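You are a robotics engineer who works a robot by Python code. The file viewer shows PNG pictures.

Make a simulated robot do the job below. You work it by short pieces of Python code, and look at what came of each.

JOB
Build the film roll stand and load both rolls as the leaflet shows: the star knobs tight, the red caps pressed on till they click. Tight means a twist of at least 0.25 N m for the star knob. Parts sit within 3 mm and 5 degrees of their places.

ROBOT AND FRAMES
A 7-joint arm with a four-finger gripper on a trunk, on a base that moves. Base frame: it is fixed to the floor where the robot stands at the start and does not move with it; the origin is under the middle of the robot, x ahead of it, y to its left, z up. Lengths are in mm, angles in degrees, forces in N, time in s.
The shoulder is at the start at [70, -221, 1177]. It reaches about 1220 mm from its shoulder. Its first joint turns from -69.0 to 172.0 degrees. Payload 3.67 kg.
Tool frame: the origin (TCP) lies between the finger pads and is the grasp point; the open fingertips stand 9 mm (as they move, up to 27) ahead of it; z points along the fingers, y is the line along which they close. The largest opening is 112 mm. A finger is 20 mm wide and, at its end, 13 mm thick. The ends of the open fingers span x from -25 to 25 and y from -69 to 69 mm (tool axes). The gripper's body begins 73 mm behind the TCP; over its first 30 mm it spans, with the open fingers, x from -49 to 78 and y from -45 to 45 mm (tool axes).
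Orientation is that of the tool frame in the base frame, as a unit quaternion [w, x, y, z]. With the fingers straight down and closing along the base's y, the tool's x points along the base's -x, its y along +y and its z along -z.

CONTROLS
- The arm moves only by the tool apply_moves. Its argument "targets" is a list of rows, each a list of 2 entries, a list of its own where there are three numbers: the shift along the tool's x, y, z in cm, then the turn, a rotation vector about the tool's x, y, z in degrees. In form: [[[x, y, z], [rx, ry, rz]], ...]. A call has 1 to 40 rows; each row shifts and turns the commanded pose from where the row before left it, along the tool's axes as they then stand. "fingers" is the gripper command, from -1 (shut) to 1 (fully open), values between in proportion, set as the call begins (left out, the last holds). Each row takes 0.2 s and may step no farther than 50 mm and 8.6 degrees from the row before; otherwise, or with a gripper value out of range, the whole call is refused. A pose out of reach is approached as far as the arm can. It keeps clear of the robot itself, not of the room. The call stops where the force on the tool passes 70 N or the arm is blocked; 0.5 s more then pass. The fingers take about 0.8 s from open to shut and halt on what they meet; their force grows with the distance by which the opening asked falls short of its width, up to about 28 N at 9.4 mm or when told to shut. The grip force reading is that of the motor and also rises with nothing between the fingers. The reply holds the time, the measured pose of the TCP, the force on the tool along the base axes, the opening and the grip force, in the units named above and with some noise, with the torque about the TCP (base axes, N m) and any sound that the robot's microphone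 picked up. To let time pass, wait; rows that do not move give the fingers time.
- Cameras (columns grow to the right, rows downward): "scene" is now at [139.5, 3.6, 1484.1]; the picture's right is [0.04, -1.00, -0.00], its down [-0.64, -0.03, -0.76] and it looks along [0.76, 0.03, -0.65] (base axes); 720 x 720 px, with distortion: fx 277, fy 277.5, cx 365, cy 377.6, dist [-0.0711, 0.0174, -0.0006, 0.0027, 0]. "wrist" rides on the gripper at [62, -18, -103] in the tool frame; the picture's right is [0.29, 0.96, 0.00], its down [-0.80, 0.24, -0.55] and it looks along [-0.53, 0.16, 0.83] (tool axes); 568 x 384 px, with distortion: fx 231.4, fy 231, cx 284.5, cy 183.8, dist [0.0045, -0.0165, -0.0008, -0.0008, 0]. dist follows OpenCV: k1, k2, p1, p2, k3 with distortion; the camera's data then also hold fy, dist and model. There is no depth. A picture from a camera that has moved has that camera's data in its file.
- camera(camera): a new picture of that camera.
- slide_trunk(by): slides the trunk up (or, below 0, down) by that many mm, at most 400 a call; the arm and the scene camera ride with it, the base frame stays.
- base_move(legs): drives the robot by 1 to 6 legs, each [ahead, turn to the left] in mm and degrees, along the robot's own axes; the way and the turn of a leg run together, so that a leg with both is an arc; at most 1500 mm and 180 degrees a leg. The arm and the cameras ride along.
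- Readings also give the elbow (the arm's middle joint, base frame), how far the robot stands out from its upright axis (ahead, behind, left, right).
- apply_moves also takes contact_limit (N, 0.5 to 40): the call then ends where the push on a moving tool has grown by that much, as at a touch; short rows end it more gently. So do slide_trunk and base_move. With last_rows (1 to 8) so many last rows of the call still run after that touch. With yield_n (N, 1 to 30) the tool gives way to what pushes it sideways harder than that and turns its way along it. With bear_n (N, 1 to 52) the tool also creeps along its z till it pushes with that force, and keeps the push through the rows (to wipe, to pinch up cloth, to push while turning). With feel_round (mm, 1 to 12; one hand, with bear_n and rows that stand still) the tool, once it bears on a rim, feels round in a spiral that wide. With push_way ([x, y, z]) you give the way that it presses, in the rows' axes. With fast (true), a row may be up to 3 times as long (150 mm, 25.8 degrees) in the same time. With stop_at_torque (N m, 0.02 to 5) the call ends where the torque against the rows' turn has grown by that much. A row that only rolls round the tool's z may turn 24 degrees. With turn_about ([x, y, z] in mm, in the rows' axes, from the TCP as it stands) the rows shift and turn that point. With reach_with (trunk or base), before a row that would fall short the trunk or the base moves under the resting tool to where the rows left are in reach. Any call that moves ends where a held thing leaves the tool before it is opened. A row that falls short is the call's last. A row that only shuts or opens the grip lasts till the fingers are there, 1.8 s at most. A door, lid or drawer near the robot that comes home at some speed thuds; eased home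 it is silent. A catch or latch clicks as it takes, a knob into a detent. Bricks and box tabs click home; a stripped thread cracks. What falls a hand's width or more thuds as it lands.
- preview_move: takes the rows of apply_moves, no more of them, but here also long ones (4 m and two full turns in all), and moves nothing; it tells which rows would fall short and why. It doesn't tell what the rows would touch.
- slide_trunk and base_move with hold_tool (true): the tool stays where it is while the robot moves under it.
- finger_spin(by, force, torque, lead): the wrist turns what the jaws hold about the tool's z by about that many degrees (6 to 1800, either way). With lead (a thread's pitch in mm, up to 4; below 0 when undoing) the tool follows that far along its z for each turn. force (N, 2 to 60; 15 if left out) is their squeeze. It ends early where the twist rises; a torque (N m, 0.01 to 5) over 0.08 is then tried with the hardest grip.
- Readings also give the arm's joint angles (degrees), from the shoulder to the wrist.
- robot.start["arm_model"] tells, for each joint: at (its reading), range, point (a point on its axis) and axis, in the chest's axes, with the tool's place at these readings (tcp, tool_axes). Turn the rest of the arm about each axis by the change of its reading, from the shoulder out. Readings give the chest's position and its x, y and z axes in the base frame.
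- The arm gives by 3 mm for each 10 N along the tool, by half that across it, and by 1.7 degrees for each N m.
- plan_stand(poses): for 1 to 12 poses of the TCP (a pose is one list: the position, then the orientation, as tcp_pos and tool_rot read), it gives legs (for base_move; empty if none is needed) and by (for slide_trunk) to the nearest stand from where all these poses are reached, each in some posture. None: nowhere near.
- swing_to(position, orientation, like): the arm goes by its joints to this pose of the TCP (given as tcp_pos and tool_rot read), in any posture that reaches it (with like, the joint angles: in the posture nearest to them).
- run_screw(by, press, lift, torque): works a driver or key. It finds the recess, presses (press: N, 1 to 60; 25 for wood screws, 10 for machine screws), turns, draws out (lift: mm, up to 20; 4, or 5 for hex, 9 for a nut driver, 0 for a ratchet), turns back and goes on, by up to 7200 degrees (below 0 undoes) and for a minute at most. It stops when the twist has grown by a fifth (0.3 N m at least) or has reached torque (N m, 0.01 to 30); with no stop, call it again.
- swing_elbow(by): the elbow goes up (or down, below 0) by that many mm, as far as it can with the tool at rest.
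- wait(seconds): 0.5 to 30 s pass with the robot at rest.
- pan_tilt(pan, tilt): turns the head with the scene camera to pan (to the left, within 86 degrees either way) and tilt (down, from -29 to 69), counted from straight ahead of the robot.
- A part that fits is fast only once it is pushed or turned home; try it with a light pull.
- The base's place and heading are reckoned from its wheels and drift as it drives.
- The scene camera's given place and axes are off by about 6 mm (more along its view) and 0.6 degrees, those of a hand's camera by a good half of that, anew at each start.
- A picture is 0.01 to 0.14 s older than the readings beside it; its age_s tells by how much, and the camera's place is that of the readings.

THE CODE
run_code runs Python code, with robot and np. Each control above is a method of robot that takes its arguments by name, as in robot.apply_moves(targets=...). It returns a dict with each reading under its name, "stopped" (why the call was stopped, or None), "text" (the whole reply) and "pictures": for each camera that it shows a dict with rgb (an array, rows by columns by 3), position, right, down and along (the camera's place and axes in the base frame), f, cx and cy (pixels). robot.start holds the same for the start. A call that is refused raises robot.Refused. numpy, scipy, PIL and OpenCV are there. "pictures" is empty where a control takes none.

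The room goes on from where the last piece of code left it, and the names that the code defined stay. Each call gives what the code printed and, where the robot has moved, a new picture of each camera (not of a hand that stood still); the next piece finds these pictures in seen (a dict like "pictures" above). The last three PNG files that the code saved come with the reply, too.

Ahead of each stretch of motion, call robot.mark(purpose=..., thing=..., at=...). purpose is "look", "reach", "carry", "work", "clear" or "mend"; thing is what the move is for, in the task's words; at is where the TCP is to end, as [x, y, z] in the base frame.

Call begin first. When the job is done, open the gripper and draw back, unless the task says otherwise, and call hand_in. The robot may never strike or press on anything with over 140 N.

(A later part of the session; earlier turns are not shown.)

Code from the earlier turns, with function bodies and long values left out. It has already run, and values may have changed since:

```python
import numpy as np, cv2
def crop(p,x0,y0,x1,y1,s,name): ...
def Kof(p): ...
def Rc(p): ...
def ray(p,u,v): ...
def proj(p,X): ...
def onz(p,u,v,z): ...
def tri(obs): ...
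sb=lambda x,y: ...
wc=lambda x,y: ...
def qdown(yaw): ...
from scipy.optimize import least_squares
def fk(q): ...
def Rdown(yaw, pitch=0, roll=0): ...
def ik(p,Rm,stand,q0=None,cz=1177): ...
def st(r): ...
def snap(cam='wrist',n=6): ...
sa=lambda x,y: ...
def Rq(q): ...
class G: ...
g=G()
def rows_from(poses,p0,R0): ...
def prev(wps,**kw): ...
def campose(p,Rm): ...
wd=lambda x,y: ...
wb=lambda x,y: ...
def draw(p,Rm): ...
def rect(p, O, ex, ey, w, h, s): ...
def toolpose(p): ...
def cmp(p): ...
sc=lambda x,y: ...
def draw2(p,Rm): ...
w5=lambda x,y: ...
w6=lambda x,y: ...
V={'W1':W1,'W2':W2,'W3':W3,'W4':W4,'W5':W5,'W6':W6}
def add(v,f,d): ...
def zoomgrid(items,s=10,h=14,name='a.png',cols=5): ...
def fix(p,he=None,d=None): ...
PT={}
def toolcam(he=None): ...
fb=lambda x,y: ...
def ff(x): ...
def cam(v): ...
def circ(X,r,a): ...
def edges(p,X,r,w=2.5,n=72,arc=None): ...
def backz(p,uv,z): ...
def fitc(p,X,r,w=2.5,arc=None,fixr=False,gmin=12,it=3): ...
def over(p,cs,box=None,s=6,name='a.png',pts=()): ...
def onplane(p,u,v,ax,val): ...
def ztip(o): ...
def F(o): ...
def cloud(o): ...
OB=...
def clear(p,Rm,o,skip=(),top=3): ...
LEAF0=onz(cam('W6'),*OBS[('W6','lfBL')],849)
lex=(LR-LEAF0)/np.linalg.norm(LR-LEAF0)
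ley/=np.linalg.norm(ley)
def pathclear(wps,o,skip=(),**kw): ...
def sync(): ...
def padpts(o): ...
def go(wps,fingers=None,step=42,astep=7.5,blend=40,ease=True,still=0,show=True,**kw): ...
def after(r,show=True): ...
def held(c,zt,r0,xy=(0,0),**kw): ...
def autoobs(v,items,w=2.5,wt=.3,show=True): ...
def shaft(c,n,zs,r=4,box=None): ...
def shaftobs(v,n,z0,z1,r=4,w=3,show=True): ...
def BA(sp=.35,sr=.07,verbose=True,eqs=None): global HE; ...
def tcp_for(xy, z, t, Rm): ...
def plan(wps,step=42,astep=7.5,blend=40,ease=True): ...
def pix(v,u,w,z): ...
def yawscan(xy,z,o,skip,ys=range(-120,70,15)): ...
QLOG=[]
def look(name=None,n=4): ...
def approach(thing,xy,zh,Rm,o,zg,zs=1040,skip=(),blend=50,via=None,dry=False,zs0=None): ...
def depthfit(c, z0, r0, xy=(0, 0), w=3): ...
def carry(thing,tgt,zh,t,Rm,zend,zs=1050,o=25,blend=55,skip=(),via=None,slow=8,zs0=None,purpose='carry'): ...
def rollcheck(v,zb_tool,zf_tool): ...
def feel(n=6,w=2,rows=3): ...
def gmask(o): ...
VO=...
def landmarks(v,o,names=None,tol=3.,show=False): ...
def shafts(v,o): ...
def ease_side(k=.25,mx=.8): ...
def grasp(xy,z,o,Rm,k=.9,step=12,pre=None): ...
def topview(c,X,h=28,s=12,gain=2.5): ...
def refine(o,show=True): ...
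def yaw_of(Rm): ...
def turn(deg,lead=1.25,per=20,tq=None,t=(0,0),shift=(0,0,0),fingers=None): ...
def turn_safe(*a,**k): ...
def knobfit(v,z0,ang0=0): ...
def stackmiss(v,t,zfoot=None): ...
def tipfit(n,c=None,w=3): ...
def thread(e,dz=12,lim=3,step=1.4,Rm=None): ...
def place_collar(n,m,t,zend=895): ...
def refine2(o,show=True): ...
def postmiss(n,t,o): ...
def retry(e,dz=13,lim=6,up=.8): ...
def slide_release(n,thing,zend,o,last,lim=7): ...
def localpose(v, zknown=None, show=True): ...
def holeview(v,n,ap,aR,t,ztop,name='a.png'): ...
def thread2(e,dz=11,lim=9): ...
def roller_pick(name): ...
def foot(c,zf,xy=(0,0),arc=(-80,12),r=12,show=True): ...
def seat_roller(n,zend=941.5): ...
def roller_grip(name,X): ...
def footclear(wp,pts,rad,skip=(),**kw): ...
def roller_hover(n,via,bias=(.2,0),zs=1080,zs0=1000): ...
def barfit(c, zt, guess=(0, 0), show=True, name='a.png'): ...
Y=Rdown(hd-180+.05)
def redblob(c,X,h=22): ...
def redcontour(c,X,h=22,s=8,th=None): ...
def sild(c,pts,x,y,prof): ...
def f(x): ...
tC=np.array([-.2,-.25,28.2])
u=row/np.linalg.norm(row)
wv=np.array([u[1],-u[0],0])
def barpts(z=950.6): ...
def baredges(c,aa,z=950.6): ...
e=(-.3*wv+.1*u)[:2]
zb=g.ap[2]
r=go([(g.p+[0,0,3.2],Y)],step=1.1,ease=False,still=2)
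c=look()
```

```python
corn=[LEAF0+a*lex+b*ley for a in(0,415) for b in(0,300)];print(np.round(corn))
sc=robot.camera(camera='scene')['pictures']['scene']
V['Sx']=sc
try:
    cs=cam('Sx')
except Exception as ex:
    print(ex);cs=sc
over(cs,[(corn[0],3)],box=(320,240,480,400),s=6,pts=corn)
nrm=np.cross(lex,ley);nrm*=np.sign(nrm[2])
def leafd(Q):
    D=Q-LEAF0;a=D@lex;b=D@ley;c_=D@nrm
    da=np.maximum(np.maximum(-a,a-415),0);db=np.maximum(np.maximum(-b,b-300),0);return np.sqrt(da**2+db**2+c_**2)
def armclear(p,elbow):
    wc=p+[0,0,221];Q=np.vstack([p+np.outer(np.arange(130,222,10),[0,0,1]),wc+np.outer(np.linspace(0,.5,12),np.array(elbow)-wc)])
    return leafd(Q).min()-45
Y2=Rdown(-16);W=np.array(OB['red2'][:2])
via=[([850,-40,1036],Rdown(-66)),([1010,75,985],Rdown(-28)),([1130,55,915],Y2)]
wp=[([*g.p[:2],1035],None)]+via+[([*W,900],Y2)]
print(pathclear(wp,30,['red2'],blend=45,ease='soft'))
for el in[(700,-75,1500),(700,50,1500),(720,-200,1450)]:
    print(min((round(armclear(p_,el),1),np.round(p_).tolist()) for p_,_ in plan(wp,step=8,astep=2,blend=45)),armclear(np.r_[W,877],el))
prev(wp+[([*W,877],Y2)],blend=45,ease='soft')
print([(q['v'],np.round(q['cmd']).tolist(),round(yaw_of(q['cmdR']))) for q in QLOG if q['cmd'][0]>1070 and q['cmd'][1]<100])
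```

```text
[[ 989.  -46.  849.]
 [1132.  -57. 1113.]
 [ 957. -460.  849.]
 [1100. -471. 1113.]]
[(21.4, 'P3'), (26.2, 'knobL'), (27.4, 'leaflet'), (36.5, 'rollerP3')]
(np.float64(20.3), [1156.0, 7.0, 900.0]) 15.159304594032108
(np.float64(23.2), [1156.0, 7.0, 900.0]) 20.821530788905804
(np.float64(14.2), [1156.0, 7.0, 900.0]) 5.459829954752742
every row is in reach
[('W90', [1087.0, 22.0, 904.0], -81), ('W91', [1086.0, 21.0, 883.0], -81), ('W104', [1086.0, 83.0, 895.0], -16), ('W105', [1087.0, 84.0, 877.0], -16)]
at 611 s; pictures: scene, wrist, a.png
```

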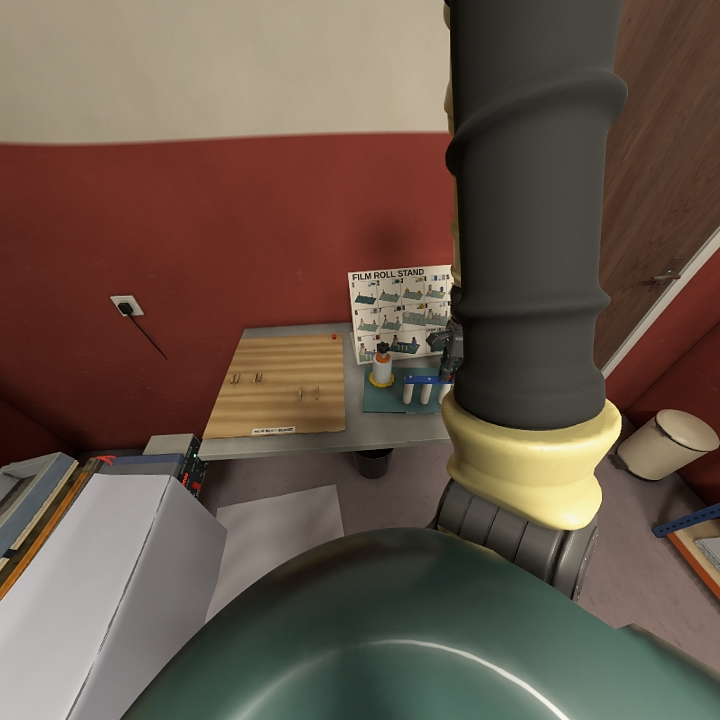

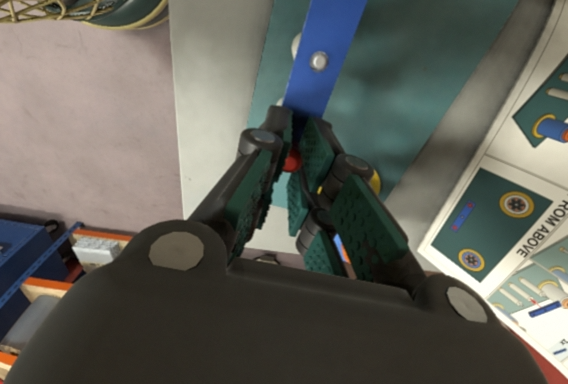

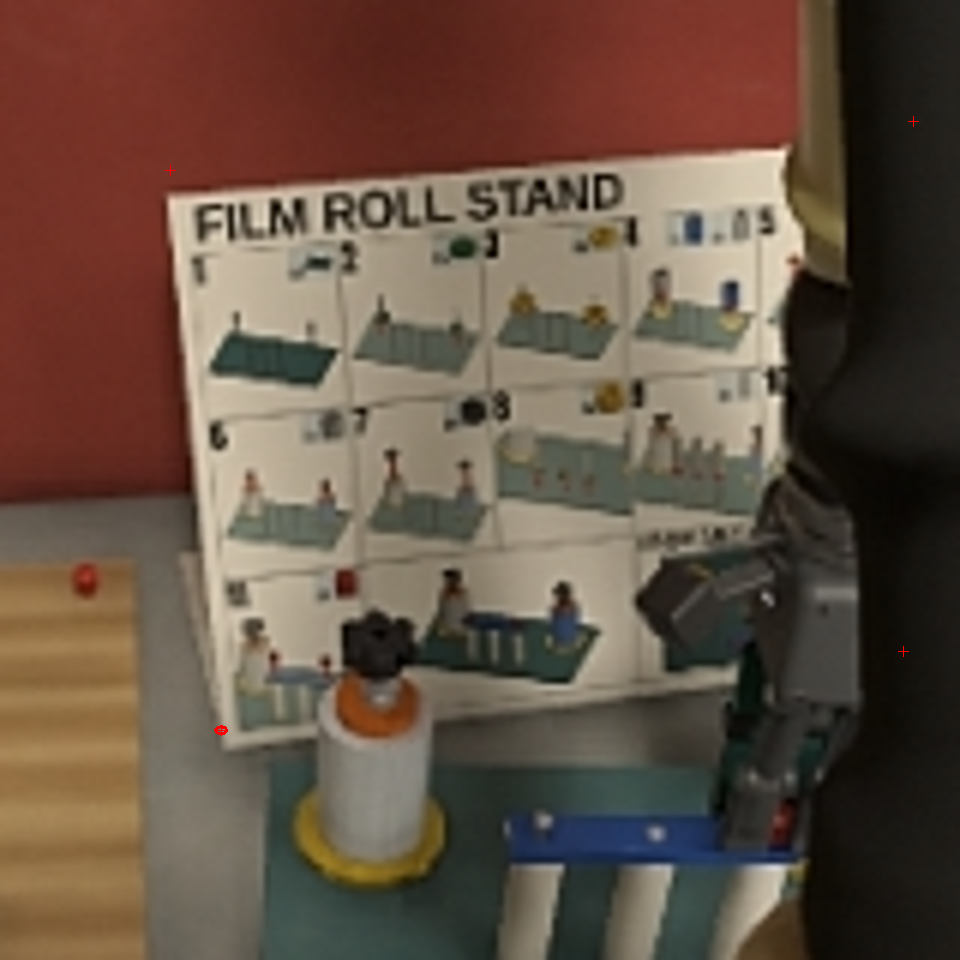

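```python
robot.mark(purpose='clear',thing='red cap',at=[*PT['P3'][:2],1020])
r=go([],still=1,fingers=F(29));g.last=16;c=look();VO[g.v]=29;vcap1=g.v
over(c,[([*PT['P3'][:2],951.5],8)],box=(255,115,335,195),s=10,name='b.png')
OB['capP3']=[*PT['P3'][:2],8,965]
robot.mark(purpose='reach',thing='red cap',at=[*W,877])
wp=[([*g.p[:2],1035],None)]+via+[([*(W+[0,.5]),900],Y2)]
r=go(wp,blend=45,ease='soft');g.last=0;c=look();VO[g.v]=29;print(r['elbow'],armclear(np.r_[W,877],r['elbow']))
pts,im,(x0,y0)=redcontour(c,[*W,854])
s2=least_squares(lambda x:sild(c,pts,x[0],x[1],[(847.5,7.83),(858.4,7.83)]),W,loss='soft_l1',f_scale=.3);print(s2.x,np.abs(s2.fun).mean(),g.aR.T@(np.r_[s2.x,853]-g.ap))
q=proj(c,[*s2.x,855])[0].astype(int)
c2=dict(c);c2['rgb']=np.clip(c['rgb']*1.6,0,255).astype(np.uint8)
over(c2,[([*s2.x,858.4],7.83),([*s2.x,847.5],7.83)],box=(q[0]-25,q[1]-25,q[0]+25,q[1]+25),s=14)
```

```text
t 612.4 tcp [ 756.  -245.3  979.6] err [-0.6 -0.2 -4. ] F [0.7 0.8 0.5] T [-0.01, 0.02, 0.0] open 28.3 grip 0.0 q [155.9  12.8 -54.8 135.3  32.5 -23.7  51.3] cz 1181.1 ['mean force: [-1.35, 0.87, 0.52]'] 
W145 actual [ 755.7 -244.9  979.5] -cmd [-0.9  0.2 -4.1] rot-cmd [-0.01, -0.04, 0.08]
t 616.8 tcp [1157.6    6.6  898.3] err [ 1.3 -0.7 -1.7] F [ 0.   0.1 -0.7] T [-0.04, 0.0, -0.01] open 28.3 grip 0.1 q [125.2  17.7 -18.8  79.2   7.6 -44.6  16. ] cz 1181.2  
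W146 actual [1158.9    6.9  897.3] -cmd [ 2.6 -0.4 -2.7] rot-cmd [-0.26, 0.09, 0.03]
[794.6, 6.7, 1438.2] 19.153141383546256
[1157.2    6.6] 0.43885144827288924 [ 1.6 -0.5 44.3]
at 617 s; pictures: scene, wrist, b.png, a.png
```

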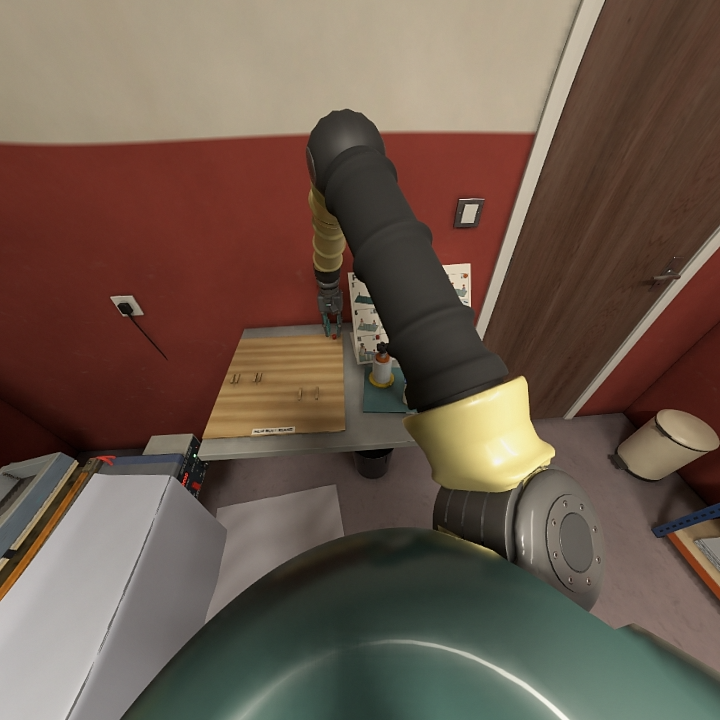

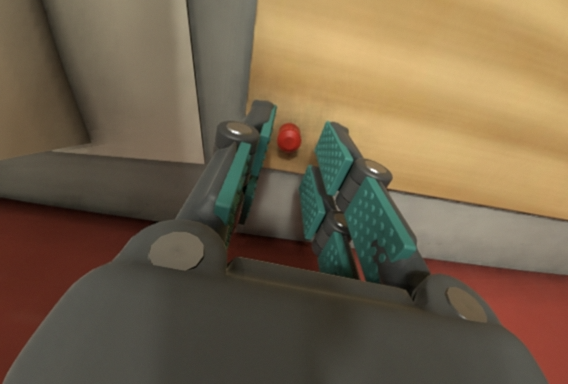

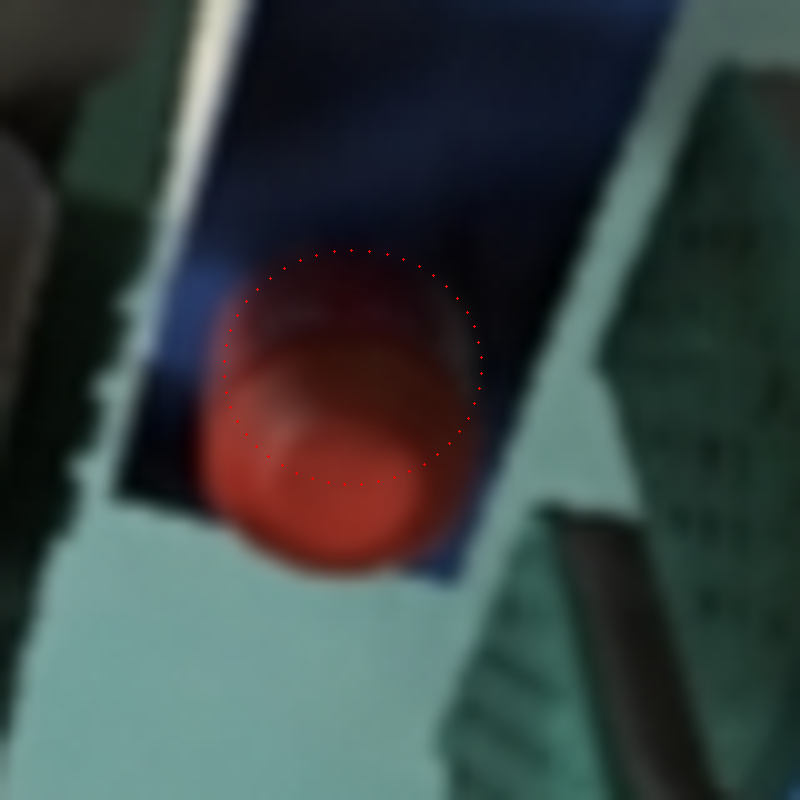

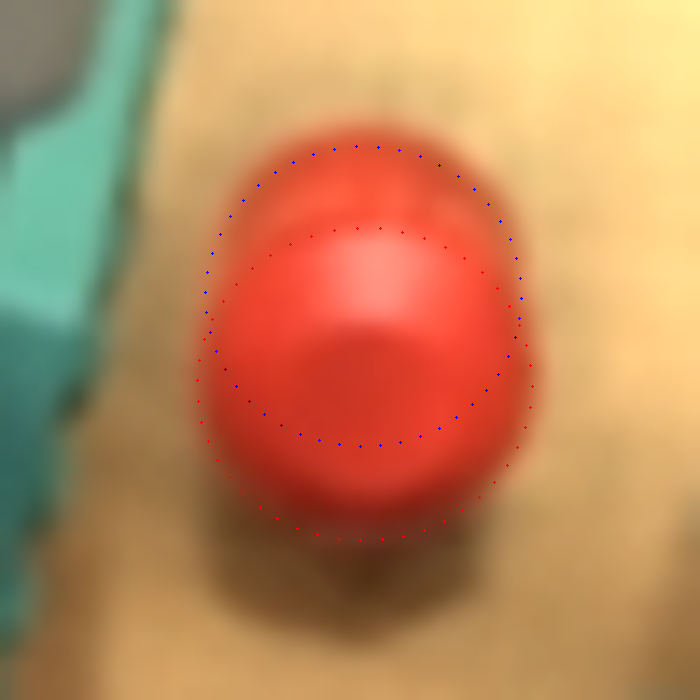

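```python
c=grasp([1156.6,6.8],877.3,0,Y2,k=.8,step=9)
VO[g.v]=12
zt=g.ap[2]-847.5
q=proj(c,g.ap+g.aR@[0,0,zt-6])[0].astype(int)
c2=dict(c);c2['rgb']=np.clip(c['rgb']*1.6,0,255).astype(np.uint8)
over(c2,[(g.ap+g.aR@[0,0,zt],7.9),(g.ap+g.aR@[0,0,zt-10.5],7.9),(g.ap+g.aR@[0,0,zt-12],4)],box=(q[0]-28,q[1]-28,q[0]+28,q[1]+28),s=15);print(zt)
```

```text
t 619.0 tcp [1154.5    7.3  878.8] err [-0.   0.1 -0.7] F [-0.2 -1.  -0.6] T [0.01, -0.03, 0.01] open 11.4 grip 27.9 q [123.9  18.  -18.3  79.5   7.8 -43.1  15.8] cz 1181.2 ['mean force: [0.09, 0.09, 0.01]'] 
W147 actual [1156.9    6.2  877.7] -cmd [ 2.4 -0.9 -1.8] rot-cmd [-0.22, -0.06, 0.03]
30.16324925703441
at 619 s; pictures: scene, wrist, a.png
```

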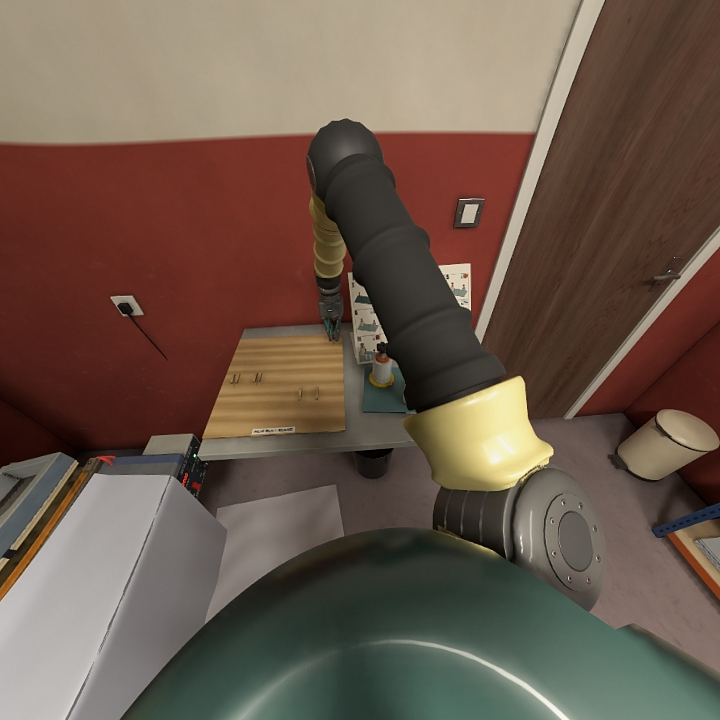

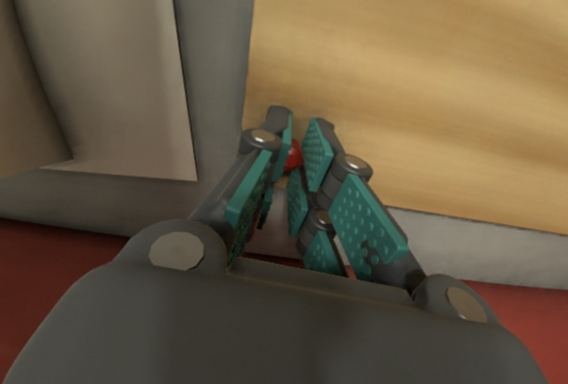

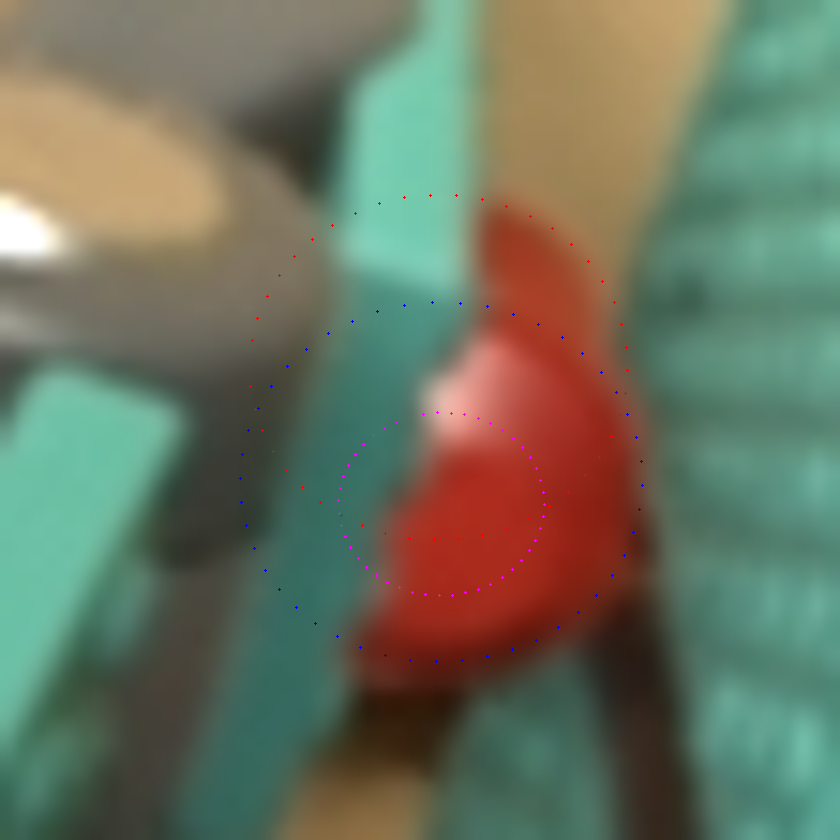

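```python
OB.pop('red2');Y=Y2;tC=np.array([-.4,-.25,29.8])
via=[([1125,55,922],Y),([1000,65,975],Y),([815,-55,1022],Y)]
wp=[([*g.p[:2],900],None)]+via
print(min(round(armclear(p_,[795,7,1440]),1) for p_,_ in plan(wp,step=8,astep=2,blend=45)))
c=carry('red cap',PT['P1'][:2]+[.4,0],960.1+tC[2]+5,tC,Y,981,zs=1020,zs0=900,o=12,blend=45,via=via)
VO[g.v]=12
raw=PT['P1']-(g.ap+g.aR@tC);print('raw miss',raw)
Xp,r_,e,k=fitc(c,PT['P2'],3.3,w=3);print(Xp-PT['P2'],r_,e,k)
over(c,[(PT['P2'],3.3),(Xp,r_),([*PT['P3'][:2],962.5],7.9),(PT['P1'],4),(g.ap+g.aR@tC,7.9)],box=(100,90,340,190),s=5,pts=barpts())
```

```text
19.7
path [(16.3, 'P1'), (29.6, 'leaflet'), (33.5, 'knobL'), (33.8, 'rollerP1')]
t 623.7 tcp [ 785.6 -145.3  993.2] err [ 0.6  0.1 -1.7] F [-0.5  0.4  0.2] T [0.0, -0.04, -0.03] open 11.4 grip 27.8 q [162.6  14.6 -38.7 135.5  -0.8 -21.9   6.2] cz 1181.2  
W148 actual [ 785.7 -147.2  994.7] -cmd [ 0.7 -1.8 -0.2] rot-cmd [-0.31, -0.03, 0.07]
raw miss [-1.1  2.  -4.8]
[ 0.8 -1.9  0. ] 3.349352511258606 0.07559050274870316 72
at 624 s; pictures: scene, wrist, a.png
```

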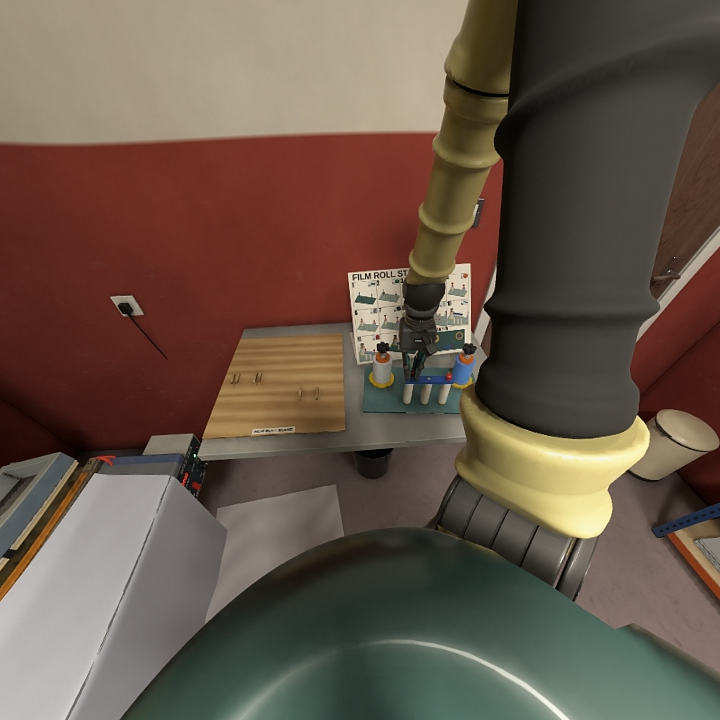

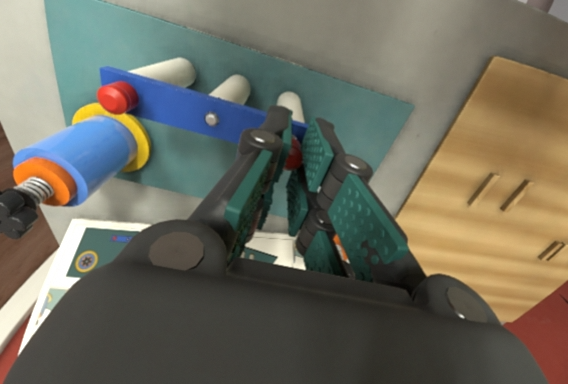

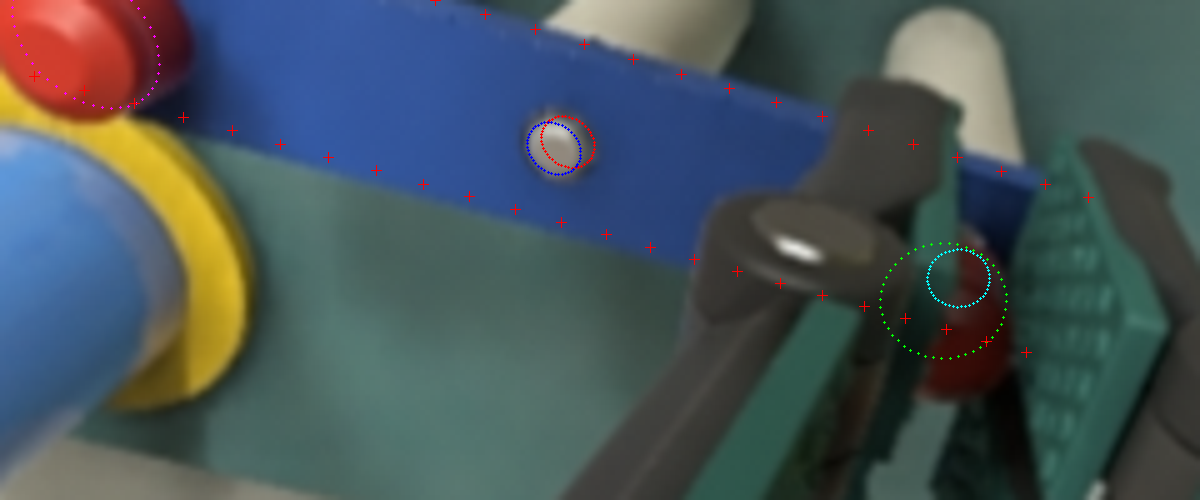

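```python
pts,im,(x0,y0)=redcontour(c,[*PT['P3'][:2],958],h=30)
s3=least_squares(lambda x:sild(c,pts,x[0],x[1],[(951.6,7.83),(962.5,7.83)]),PT['P3'][:2],loss='soft_l1',f_scale=.3);print('cap3 offset',s3.x-PT['P3'][:2],np.abs(s3.fun).mean())
Xf,r_,e,k=fitc(c,[*PT['P1'][:2],858.5],12,w=3,arc=(110,200),fixr=True);print('foot1',Xf-np.r_[PT['P1'][:2],858.5],e,k)
Xf2,r_,e,k=fitc(c,[*PT['P2'][:2],858.5],12,w=3,arc=(70,200),fixr=True);print('foot2',Xf2-np.r_[PT['P2'][:2],858.5],e,k)
Xf3,r_,e,k=fitc(c,[*PT['P3'][:2],858.5],12,w=3,arc=(40,180),fixr=True);print('foot3',Xf3-np.r_[PT['P3'][:2],858.5],e,k)
over(c,[([*s3.x,951.6],7.83),([*s3.x,962.5],7.83),(Xf,12),(Xf2,12),(Xf3,12)],box=(85,45,325,145),s=5)
```

```text
cap3 offset [ 1.4 -3.2] 0.5279245809913061
foot1 [ 0.8 -1.6  0. ] 0.047084273964477674 72
foot2 [ 0.7 -1.6  0. ] 0.07181303329179922 72
foot3 [ 1.5 -2.5  0. ] 0.16838127449001306 72
at 624 s; pictures: a.png
```

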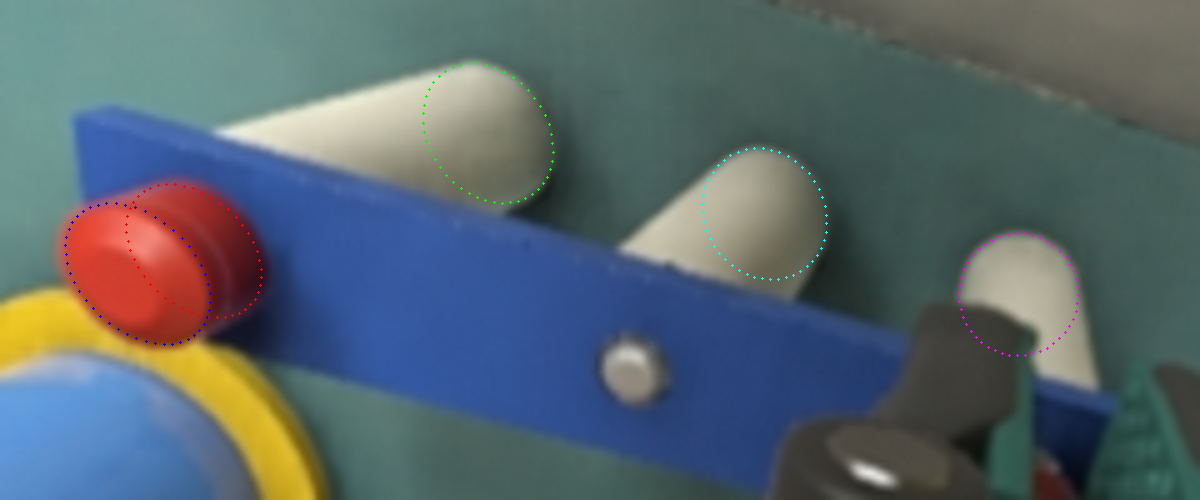

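```python
robot.mark(purpose='work',thing='red cap',at=[*PT['P1'][:2],981])
e=np.array([-.25,.3])
r=go([(g.p+[*e,-2],Y),(g.p+[*e,-16],Y)],step=.9,ease=False,blend=.2,contact_limit=8);c=look();print('cap bottom',g.ap[2]-tC[2])
over(c,[(PT['P2'],3.3),(PT['P1'],4),(g.ap+g.aR@tC,7.9)],box=(100,90,340,190),s=5)
```

```text
t 627.6 tcp [ 785.5 -146.   981.3] err [ 0.7 -0.9 -0.4] F [-1.9  0.3 -0.9] T [0.11, 0.06, 0.02] open 11.4 grip 27.9 q [161.4  15.5 -38.3 135.5  -0.7 -20.6   6.1] cz 1181.1 ['heard: snap', "stopped in row 17: the force on the tool changed by as much as was asked; the commanded pose now lies on the row's line, as far along as the tool got"] 
W149 actual [ 784.9 -145.   981.7] -cmd [ 0.1  0.1 -0. ] rot-cmd [-0.16, 0.16, 0.07]
cap bottom 951.9191695722469
at 628 s; pictures: scene, wrist, a.png
```

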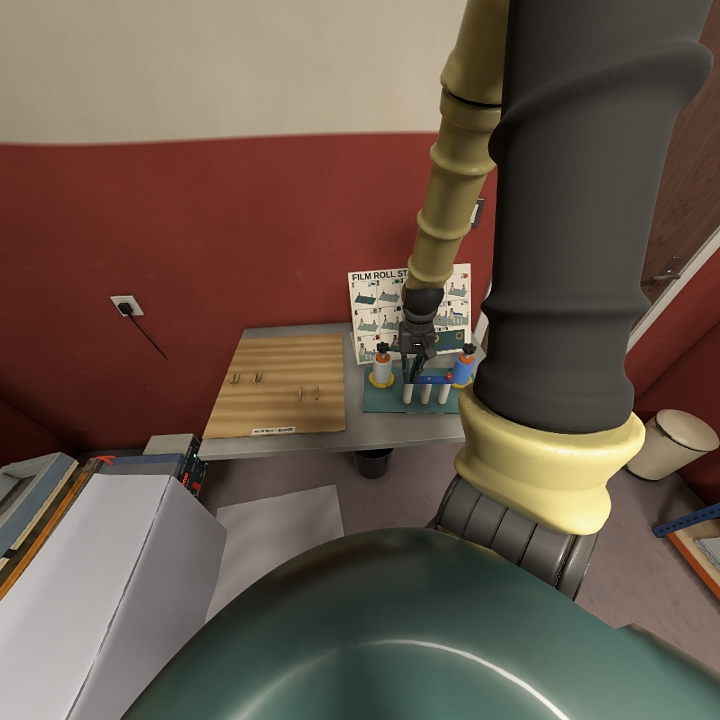

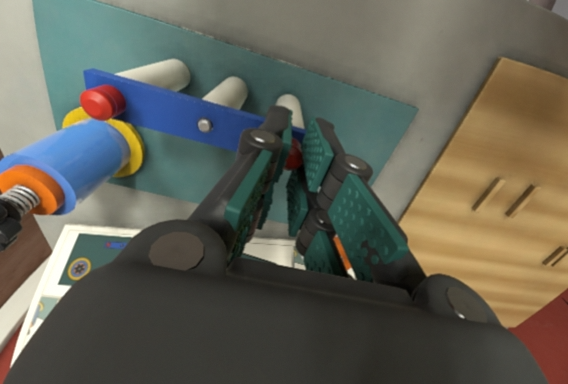

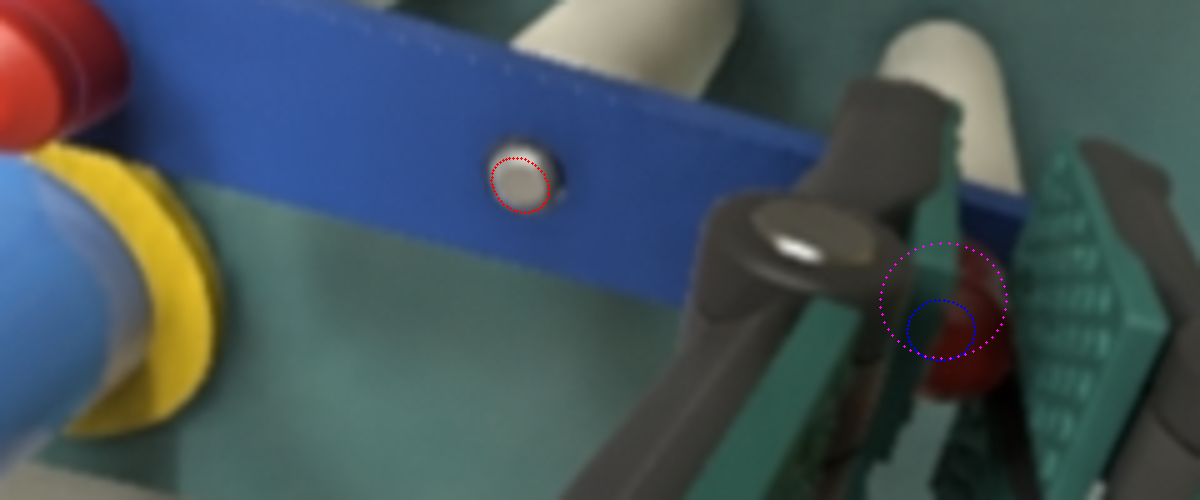

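```python
zb=g.ap[2]
r=go([(g.p+[0,0,2.0],Y)],step=1.0,ease=False,still=2);c=look();print('rise',g.ap[2]-zb)
```

```text
t 628.9 tcp [ 785.9 -144.4  984.8] err [1.1 0.7 1.1] F [-1.3  0.9  0.1] T [0.04, 0.05, 0.01] open 11.4 grip 27.3 q [161.6  15.2 -38.4 135.5  -0.7 -20.8   6.2] cz 1181.2 ['mean force: [-0.88, 0.21, -0.09]', 'heard: pop'] 
W150 actual [ 786.7 -146.2  986.1] -cmd [ 1.9 -1.1  2.4] rot-cmd [-0.22, -0.0, 0.07]
rise 4.386723616191944
at 629 s; pictures: scene, wrist
```

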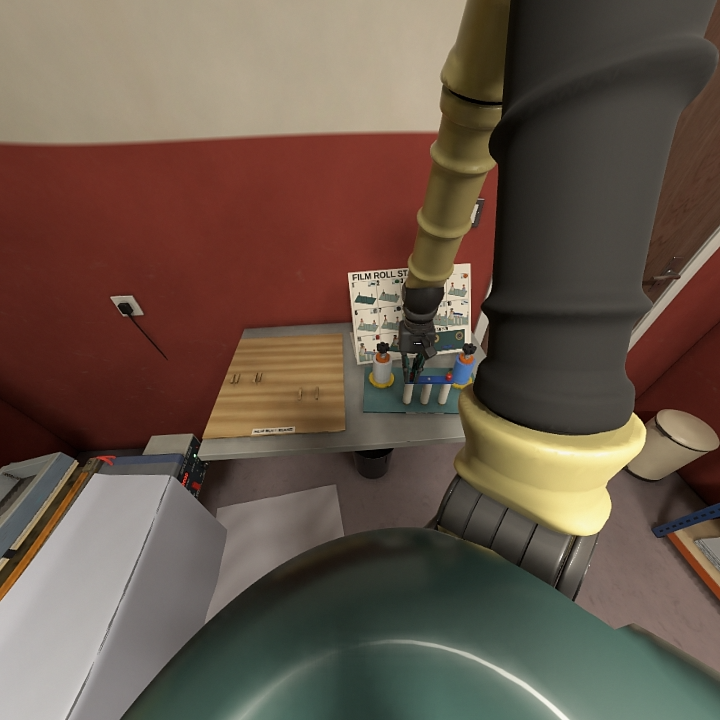

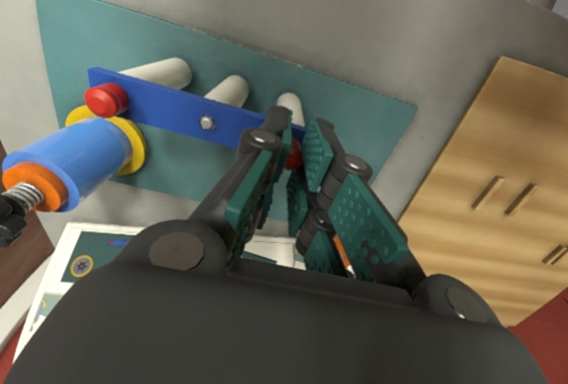

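```python
robot.mark(purpose='mend',thing='red cap',at=[*PT['P1'][:2],992])
r=go([(g.p+[0,0,7],Y)],step=2.4,ease=False);c=look()
def capmiss(c):
    raw=PT['P1']-(g.ap+g.aR@tC)
    Xp,r_,e,k=fitc(c,PT['P2'],3.3,w=3)
    Xf,_,e2,k=fitc(c,[*PT['P1'][:2],858.5],12,w=3,arc=(110,200),fixr=True)
    print('raw',raw,'P2',Xp-PT['P2'],round(r_,2),'foot1',Xf[:2]-PT['P1'][:2],'miss',raw[:2]+(Xp-PT['P2'])[:2],raw[:2]+Xf[:2]-PT['P1'][:2])
for v in['W148','W149','W150',g.v]:
    keep=g.ap,g.aR;g.ap,g.aR=toolpose(V[v]);print(v,end=' ');capmiss(cam(v));g.ap,g.aR=keep
over(c,[(PT['P1'],4),(g.ap+g.aR@tC,7.9)],box=(260,120,320,185),s=12)
```

```text
t 629.9 tcp [ 785.3 -145.2  991.9] err [ 0.5 -0.1  1.2] F [0.9 0.1 0.9] T [-0.02, -0.01, 0.0] open 11.4 grip 28.2 q [162.3  14.6 -38.5 135.5  -0.6 -21.7   6.2] cz 1181.2  
W151 actual [ 785.6 -144.1  991.8] -cmd [0.9 1.  1.1] rot-cmd [-0.26, 0.02, 0.04]
W148 raw [-1.1  2.  -4.8] P2 [ 0.8 -1.9  0. ] 3.35 foot1 [ 0.8 -1.6] miss [-0.3  0.1] [-0.4  0.3]
W149 raw [-0.2 -0.3  8.2] P2 [-0.8 -0.1  0. ] 3.38 foot1 [-0.9 -0.3] miss [-1.  -0.4] [-1.1 -0.6]
W150 raw [-2.1  0.9  3.8] P2 [ 1.  -1.2  0. ] 3.36 foot1 [ 0.8 -1. ] miss [-1.1 -0.2] [-1.2 -0.1]
W151 raw [-1.  -1.1 -1.8] P2 [0.1 0.4 0. ] 3.43 foot1 [ 0.1 -0.1] miss [-0.9 -0.8] [-0.9 -1.2]
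at 630 s; pictures: scene, wrist, a.png
```

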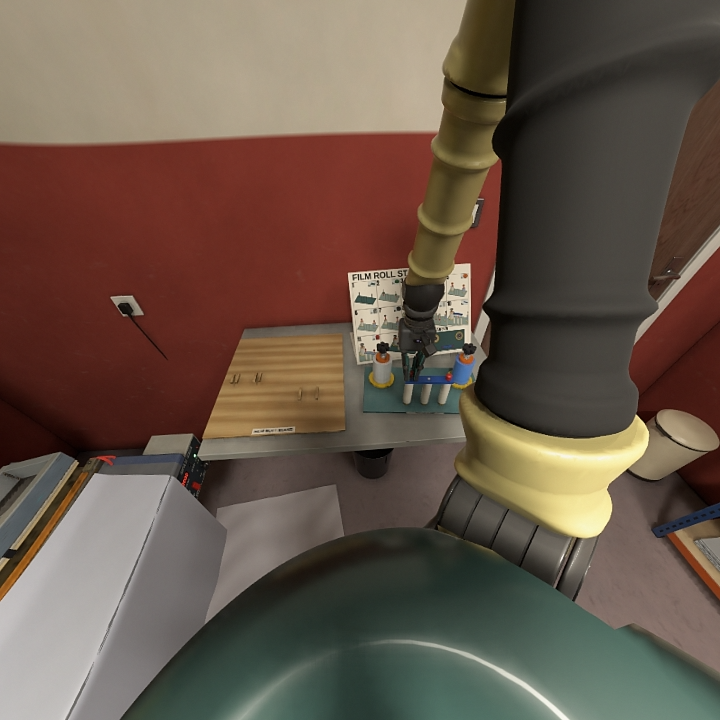

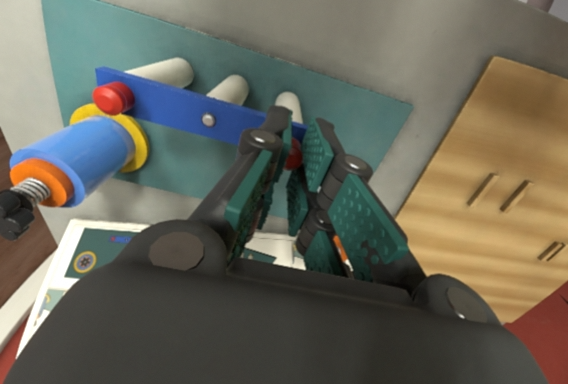

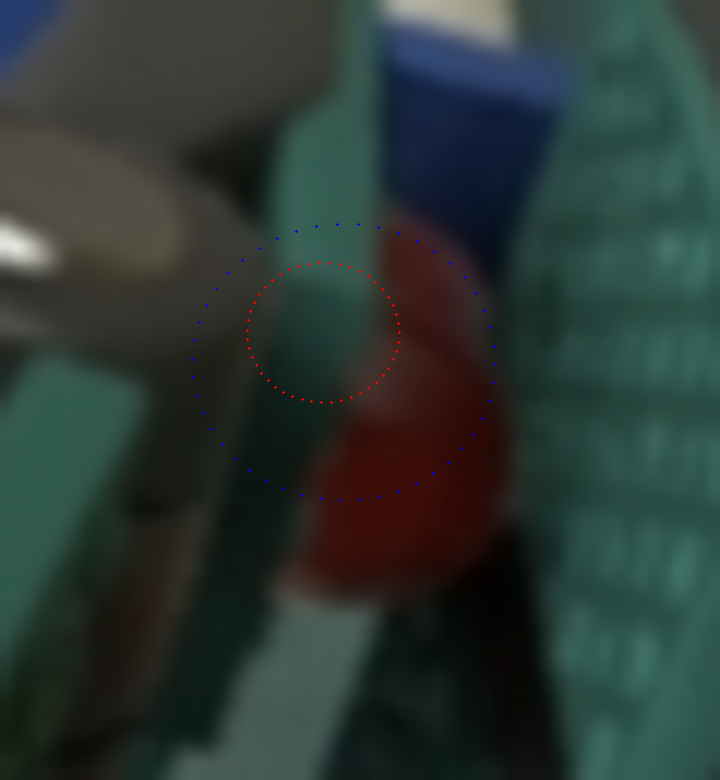

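```python
robot.mark(purpose='work',thing='red cap',at=[*PT['P1'][:2],981])
e=np.array([-.3,-.3])
r=go([(g.p+[*e,-1.5],Y),(g.p+[*e,-19.5],Y)],step=1.0,ease=False,blend=.2,contact_limit=24);c=look();print('cap bottom',g.ap[2]-tC[2]);capmiss(c)
```

```text
t 634.3 tcp [ 785.6 -145.2  983.7] err [1.1 0.2 1.9] F [-4.3  1.8  5.1] T [0.04, 0.06, -0.01] open 11.4 grip 27.8 q [161.3  15.5 -38.3 135.4  -0.6 -20.5   6.1] cz 1180.9 ['heard: snap', "stopped in row 20: the force on the tool changed by as much as was asked; the commanded pose now lies on the row's line, as far along as the tool got"] 
W152 actual [ 786.  -145.3  981.8] -cmd [ 1.5  0.1 -0. ] rot-cmd [-0.2, 0.07, 0.01]
cap bottom 952.0269796490162
raw [-1.3 -0.   8.1] P2 [ 0.2 -0.2  0. ] 3.35 foot1 [ 0.1 -0.4] miss [-1.1 -0.2] [-1.2 -0.4]
at 634 s; pictures: scene, wrist
```

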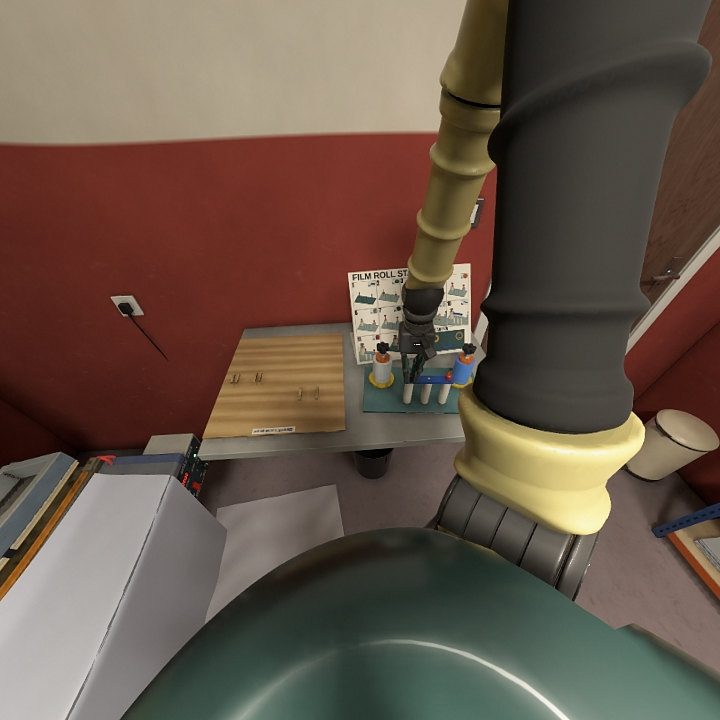

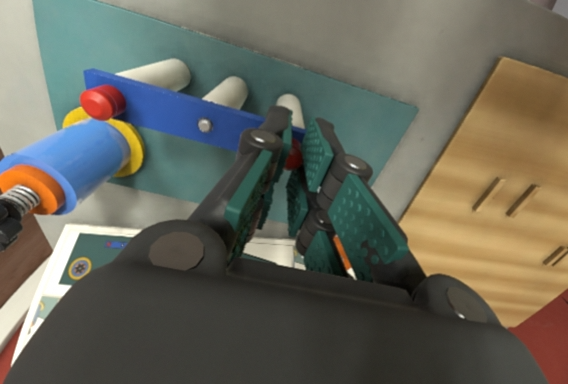

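```python
zb=g.ap[2]
for i in range(5):
    fz=g.r['ft_force'][2] if i==0 else mf[2]
    dz=1.0 if fz>3 else .45
    r=go([(g.p+[-.3 if i==0 else 0,0,dz],Y)],step=1.5,ease=False,still=2)
    mf=np.array(r['mean force'])
    if mf[2]<-1.7 or 'heard' in r['text']:break
c=look();print('rise',g.ap[2]-zb);capmiss(c)
```

```text
t 635.0 tcp [ 785.5 -145.2  983.7] err [1.3 0.2 0.9] F [-1.7  1.2 -2. ] T [0.03, 0.1, -0.01] open 11.4 grip 27.5 q [161.4  15.5 -38.3 135.5  -0.6 -20.5   6.1] cz 1181.1 ['mean force: [-1.22, 0.76, -1.26]'] 
t 635.7 tcp [ 785.5 -145.2  983.7] err [1.3 0.2 0.4] F [-1.8  1.5 -1.9] T [0.01, 0.06, -0.04] open 11.4 grip 27.9 q [161.3  15.4 -38.3 135.5  -0.6 -20.5   6.1] cz 1181.2 ['mean force: [-1.37, 0.84, -2.87]'] 
W153 actual [ 785.9 -145.3  981.8] -cmd [ 1.7  0.1 -1.4] rot-cmd [-0.23, 0.07, 0.04]
rise 0.00035592791186900286
raw [-1.2 -0.   8.1] P2 [ 0.1 -0.   0. ] 3.38 foot1 [ 0.2 -0.3] miss [-1.1 -0. ] [-1.  -0.3]
at 636 s; pictures: scene, wrist
```

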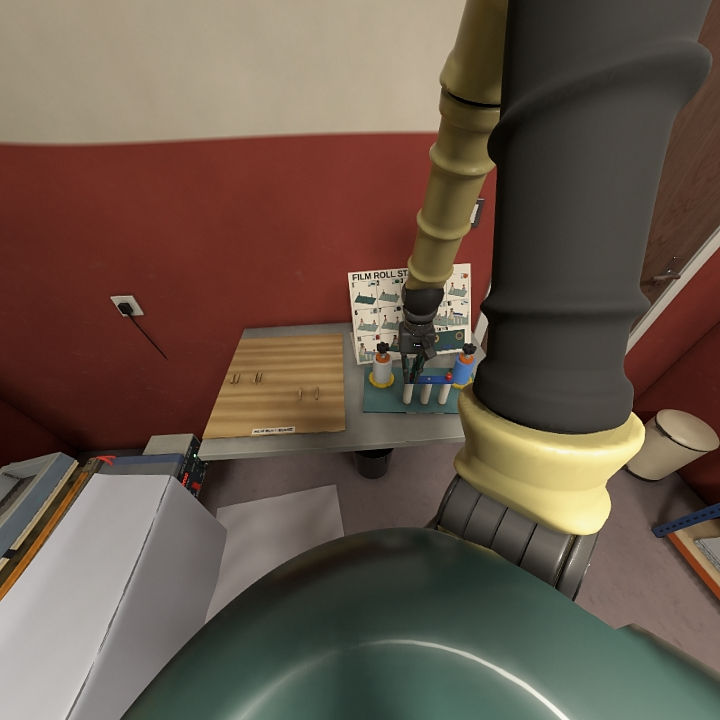

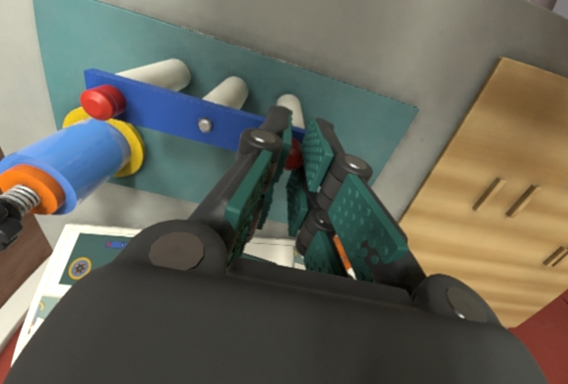

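```python
robot.mark(purpose='clear',thing='red cap',at=[775,-150,1130])
wp=[([*g.p[:2],1030],None),([775,-150,1130],Y)]
prev(wp,blend=30,ease='soft')
r=go([],still=1,fingers=F(32));g.last=16;c=look();VO[g.v]=32;vcap2=g.v
c2=dict(c);c2['rgb']=np.clip(c['rgb']*1.4,0,255).astype(np.uint8)
over(c2,[([*PT['P1'][:2],952],7.9),([*PT['P3'][:2],952],7.9)],box=(70,60,340,200),s=4,name='b.png')
r=go(wp,fingers=1,blend=30,ease='soft');c=look();vend=g.v
crop(c,60,10,460,280,3,'a.png')
sc=robot.camera(camera='scene')['pictures']['scene'];crop(sc,345,320,495,430,8,'c.png')
```

```text
every row is in reach
t 636.3 tcp [ 784.9 -145.   983.9] err [0.7 0.4 0.6] F [ 0.7  0.1 -0.4] T [0.01, 0.0, 0.04] open 31.6 grip 0.1 q [161.5  15.4 -38.4 135.6  -0.6 -20.5   6.1] cz 1181.2 ['mean force: [-0.63, 0.53, -0.84]'] 
W154 actual [ 786.3 -145.1  982.3] -cmd [ 2.1  0.3 -0.9] rot-cmd [-0.24, 0.06, 0.09]
t 638.3 tcp [ 775.2 -149.3 1129.8] err [ 0.2  0.7 -0.2] F [-0.2 -0.1  0. ] T [0.01, 0.03, -0.02] open 111.6 grip 0.1 q [168.3  -2.4 -46.5 132.7  15.1 -41.7 -10.6] cz 1181.2  
W155 actual [ 775.6 -150.  1130.3] -cmd [0.6 0.  0.3] rot-cmd [-0.04, -0.13, -0.01]
at 638 s; pictures: scene, wrist, b.png, a.png, c.png
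```

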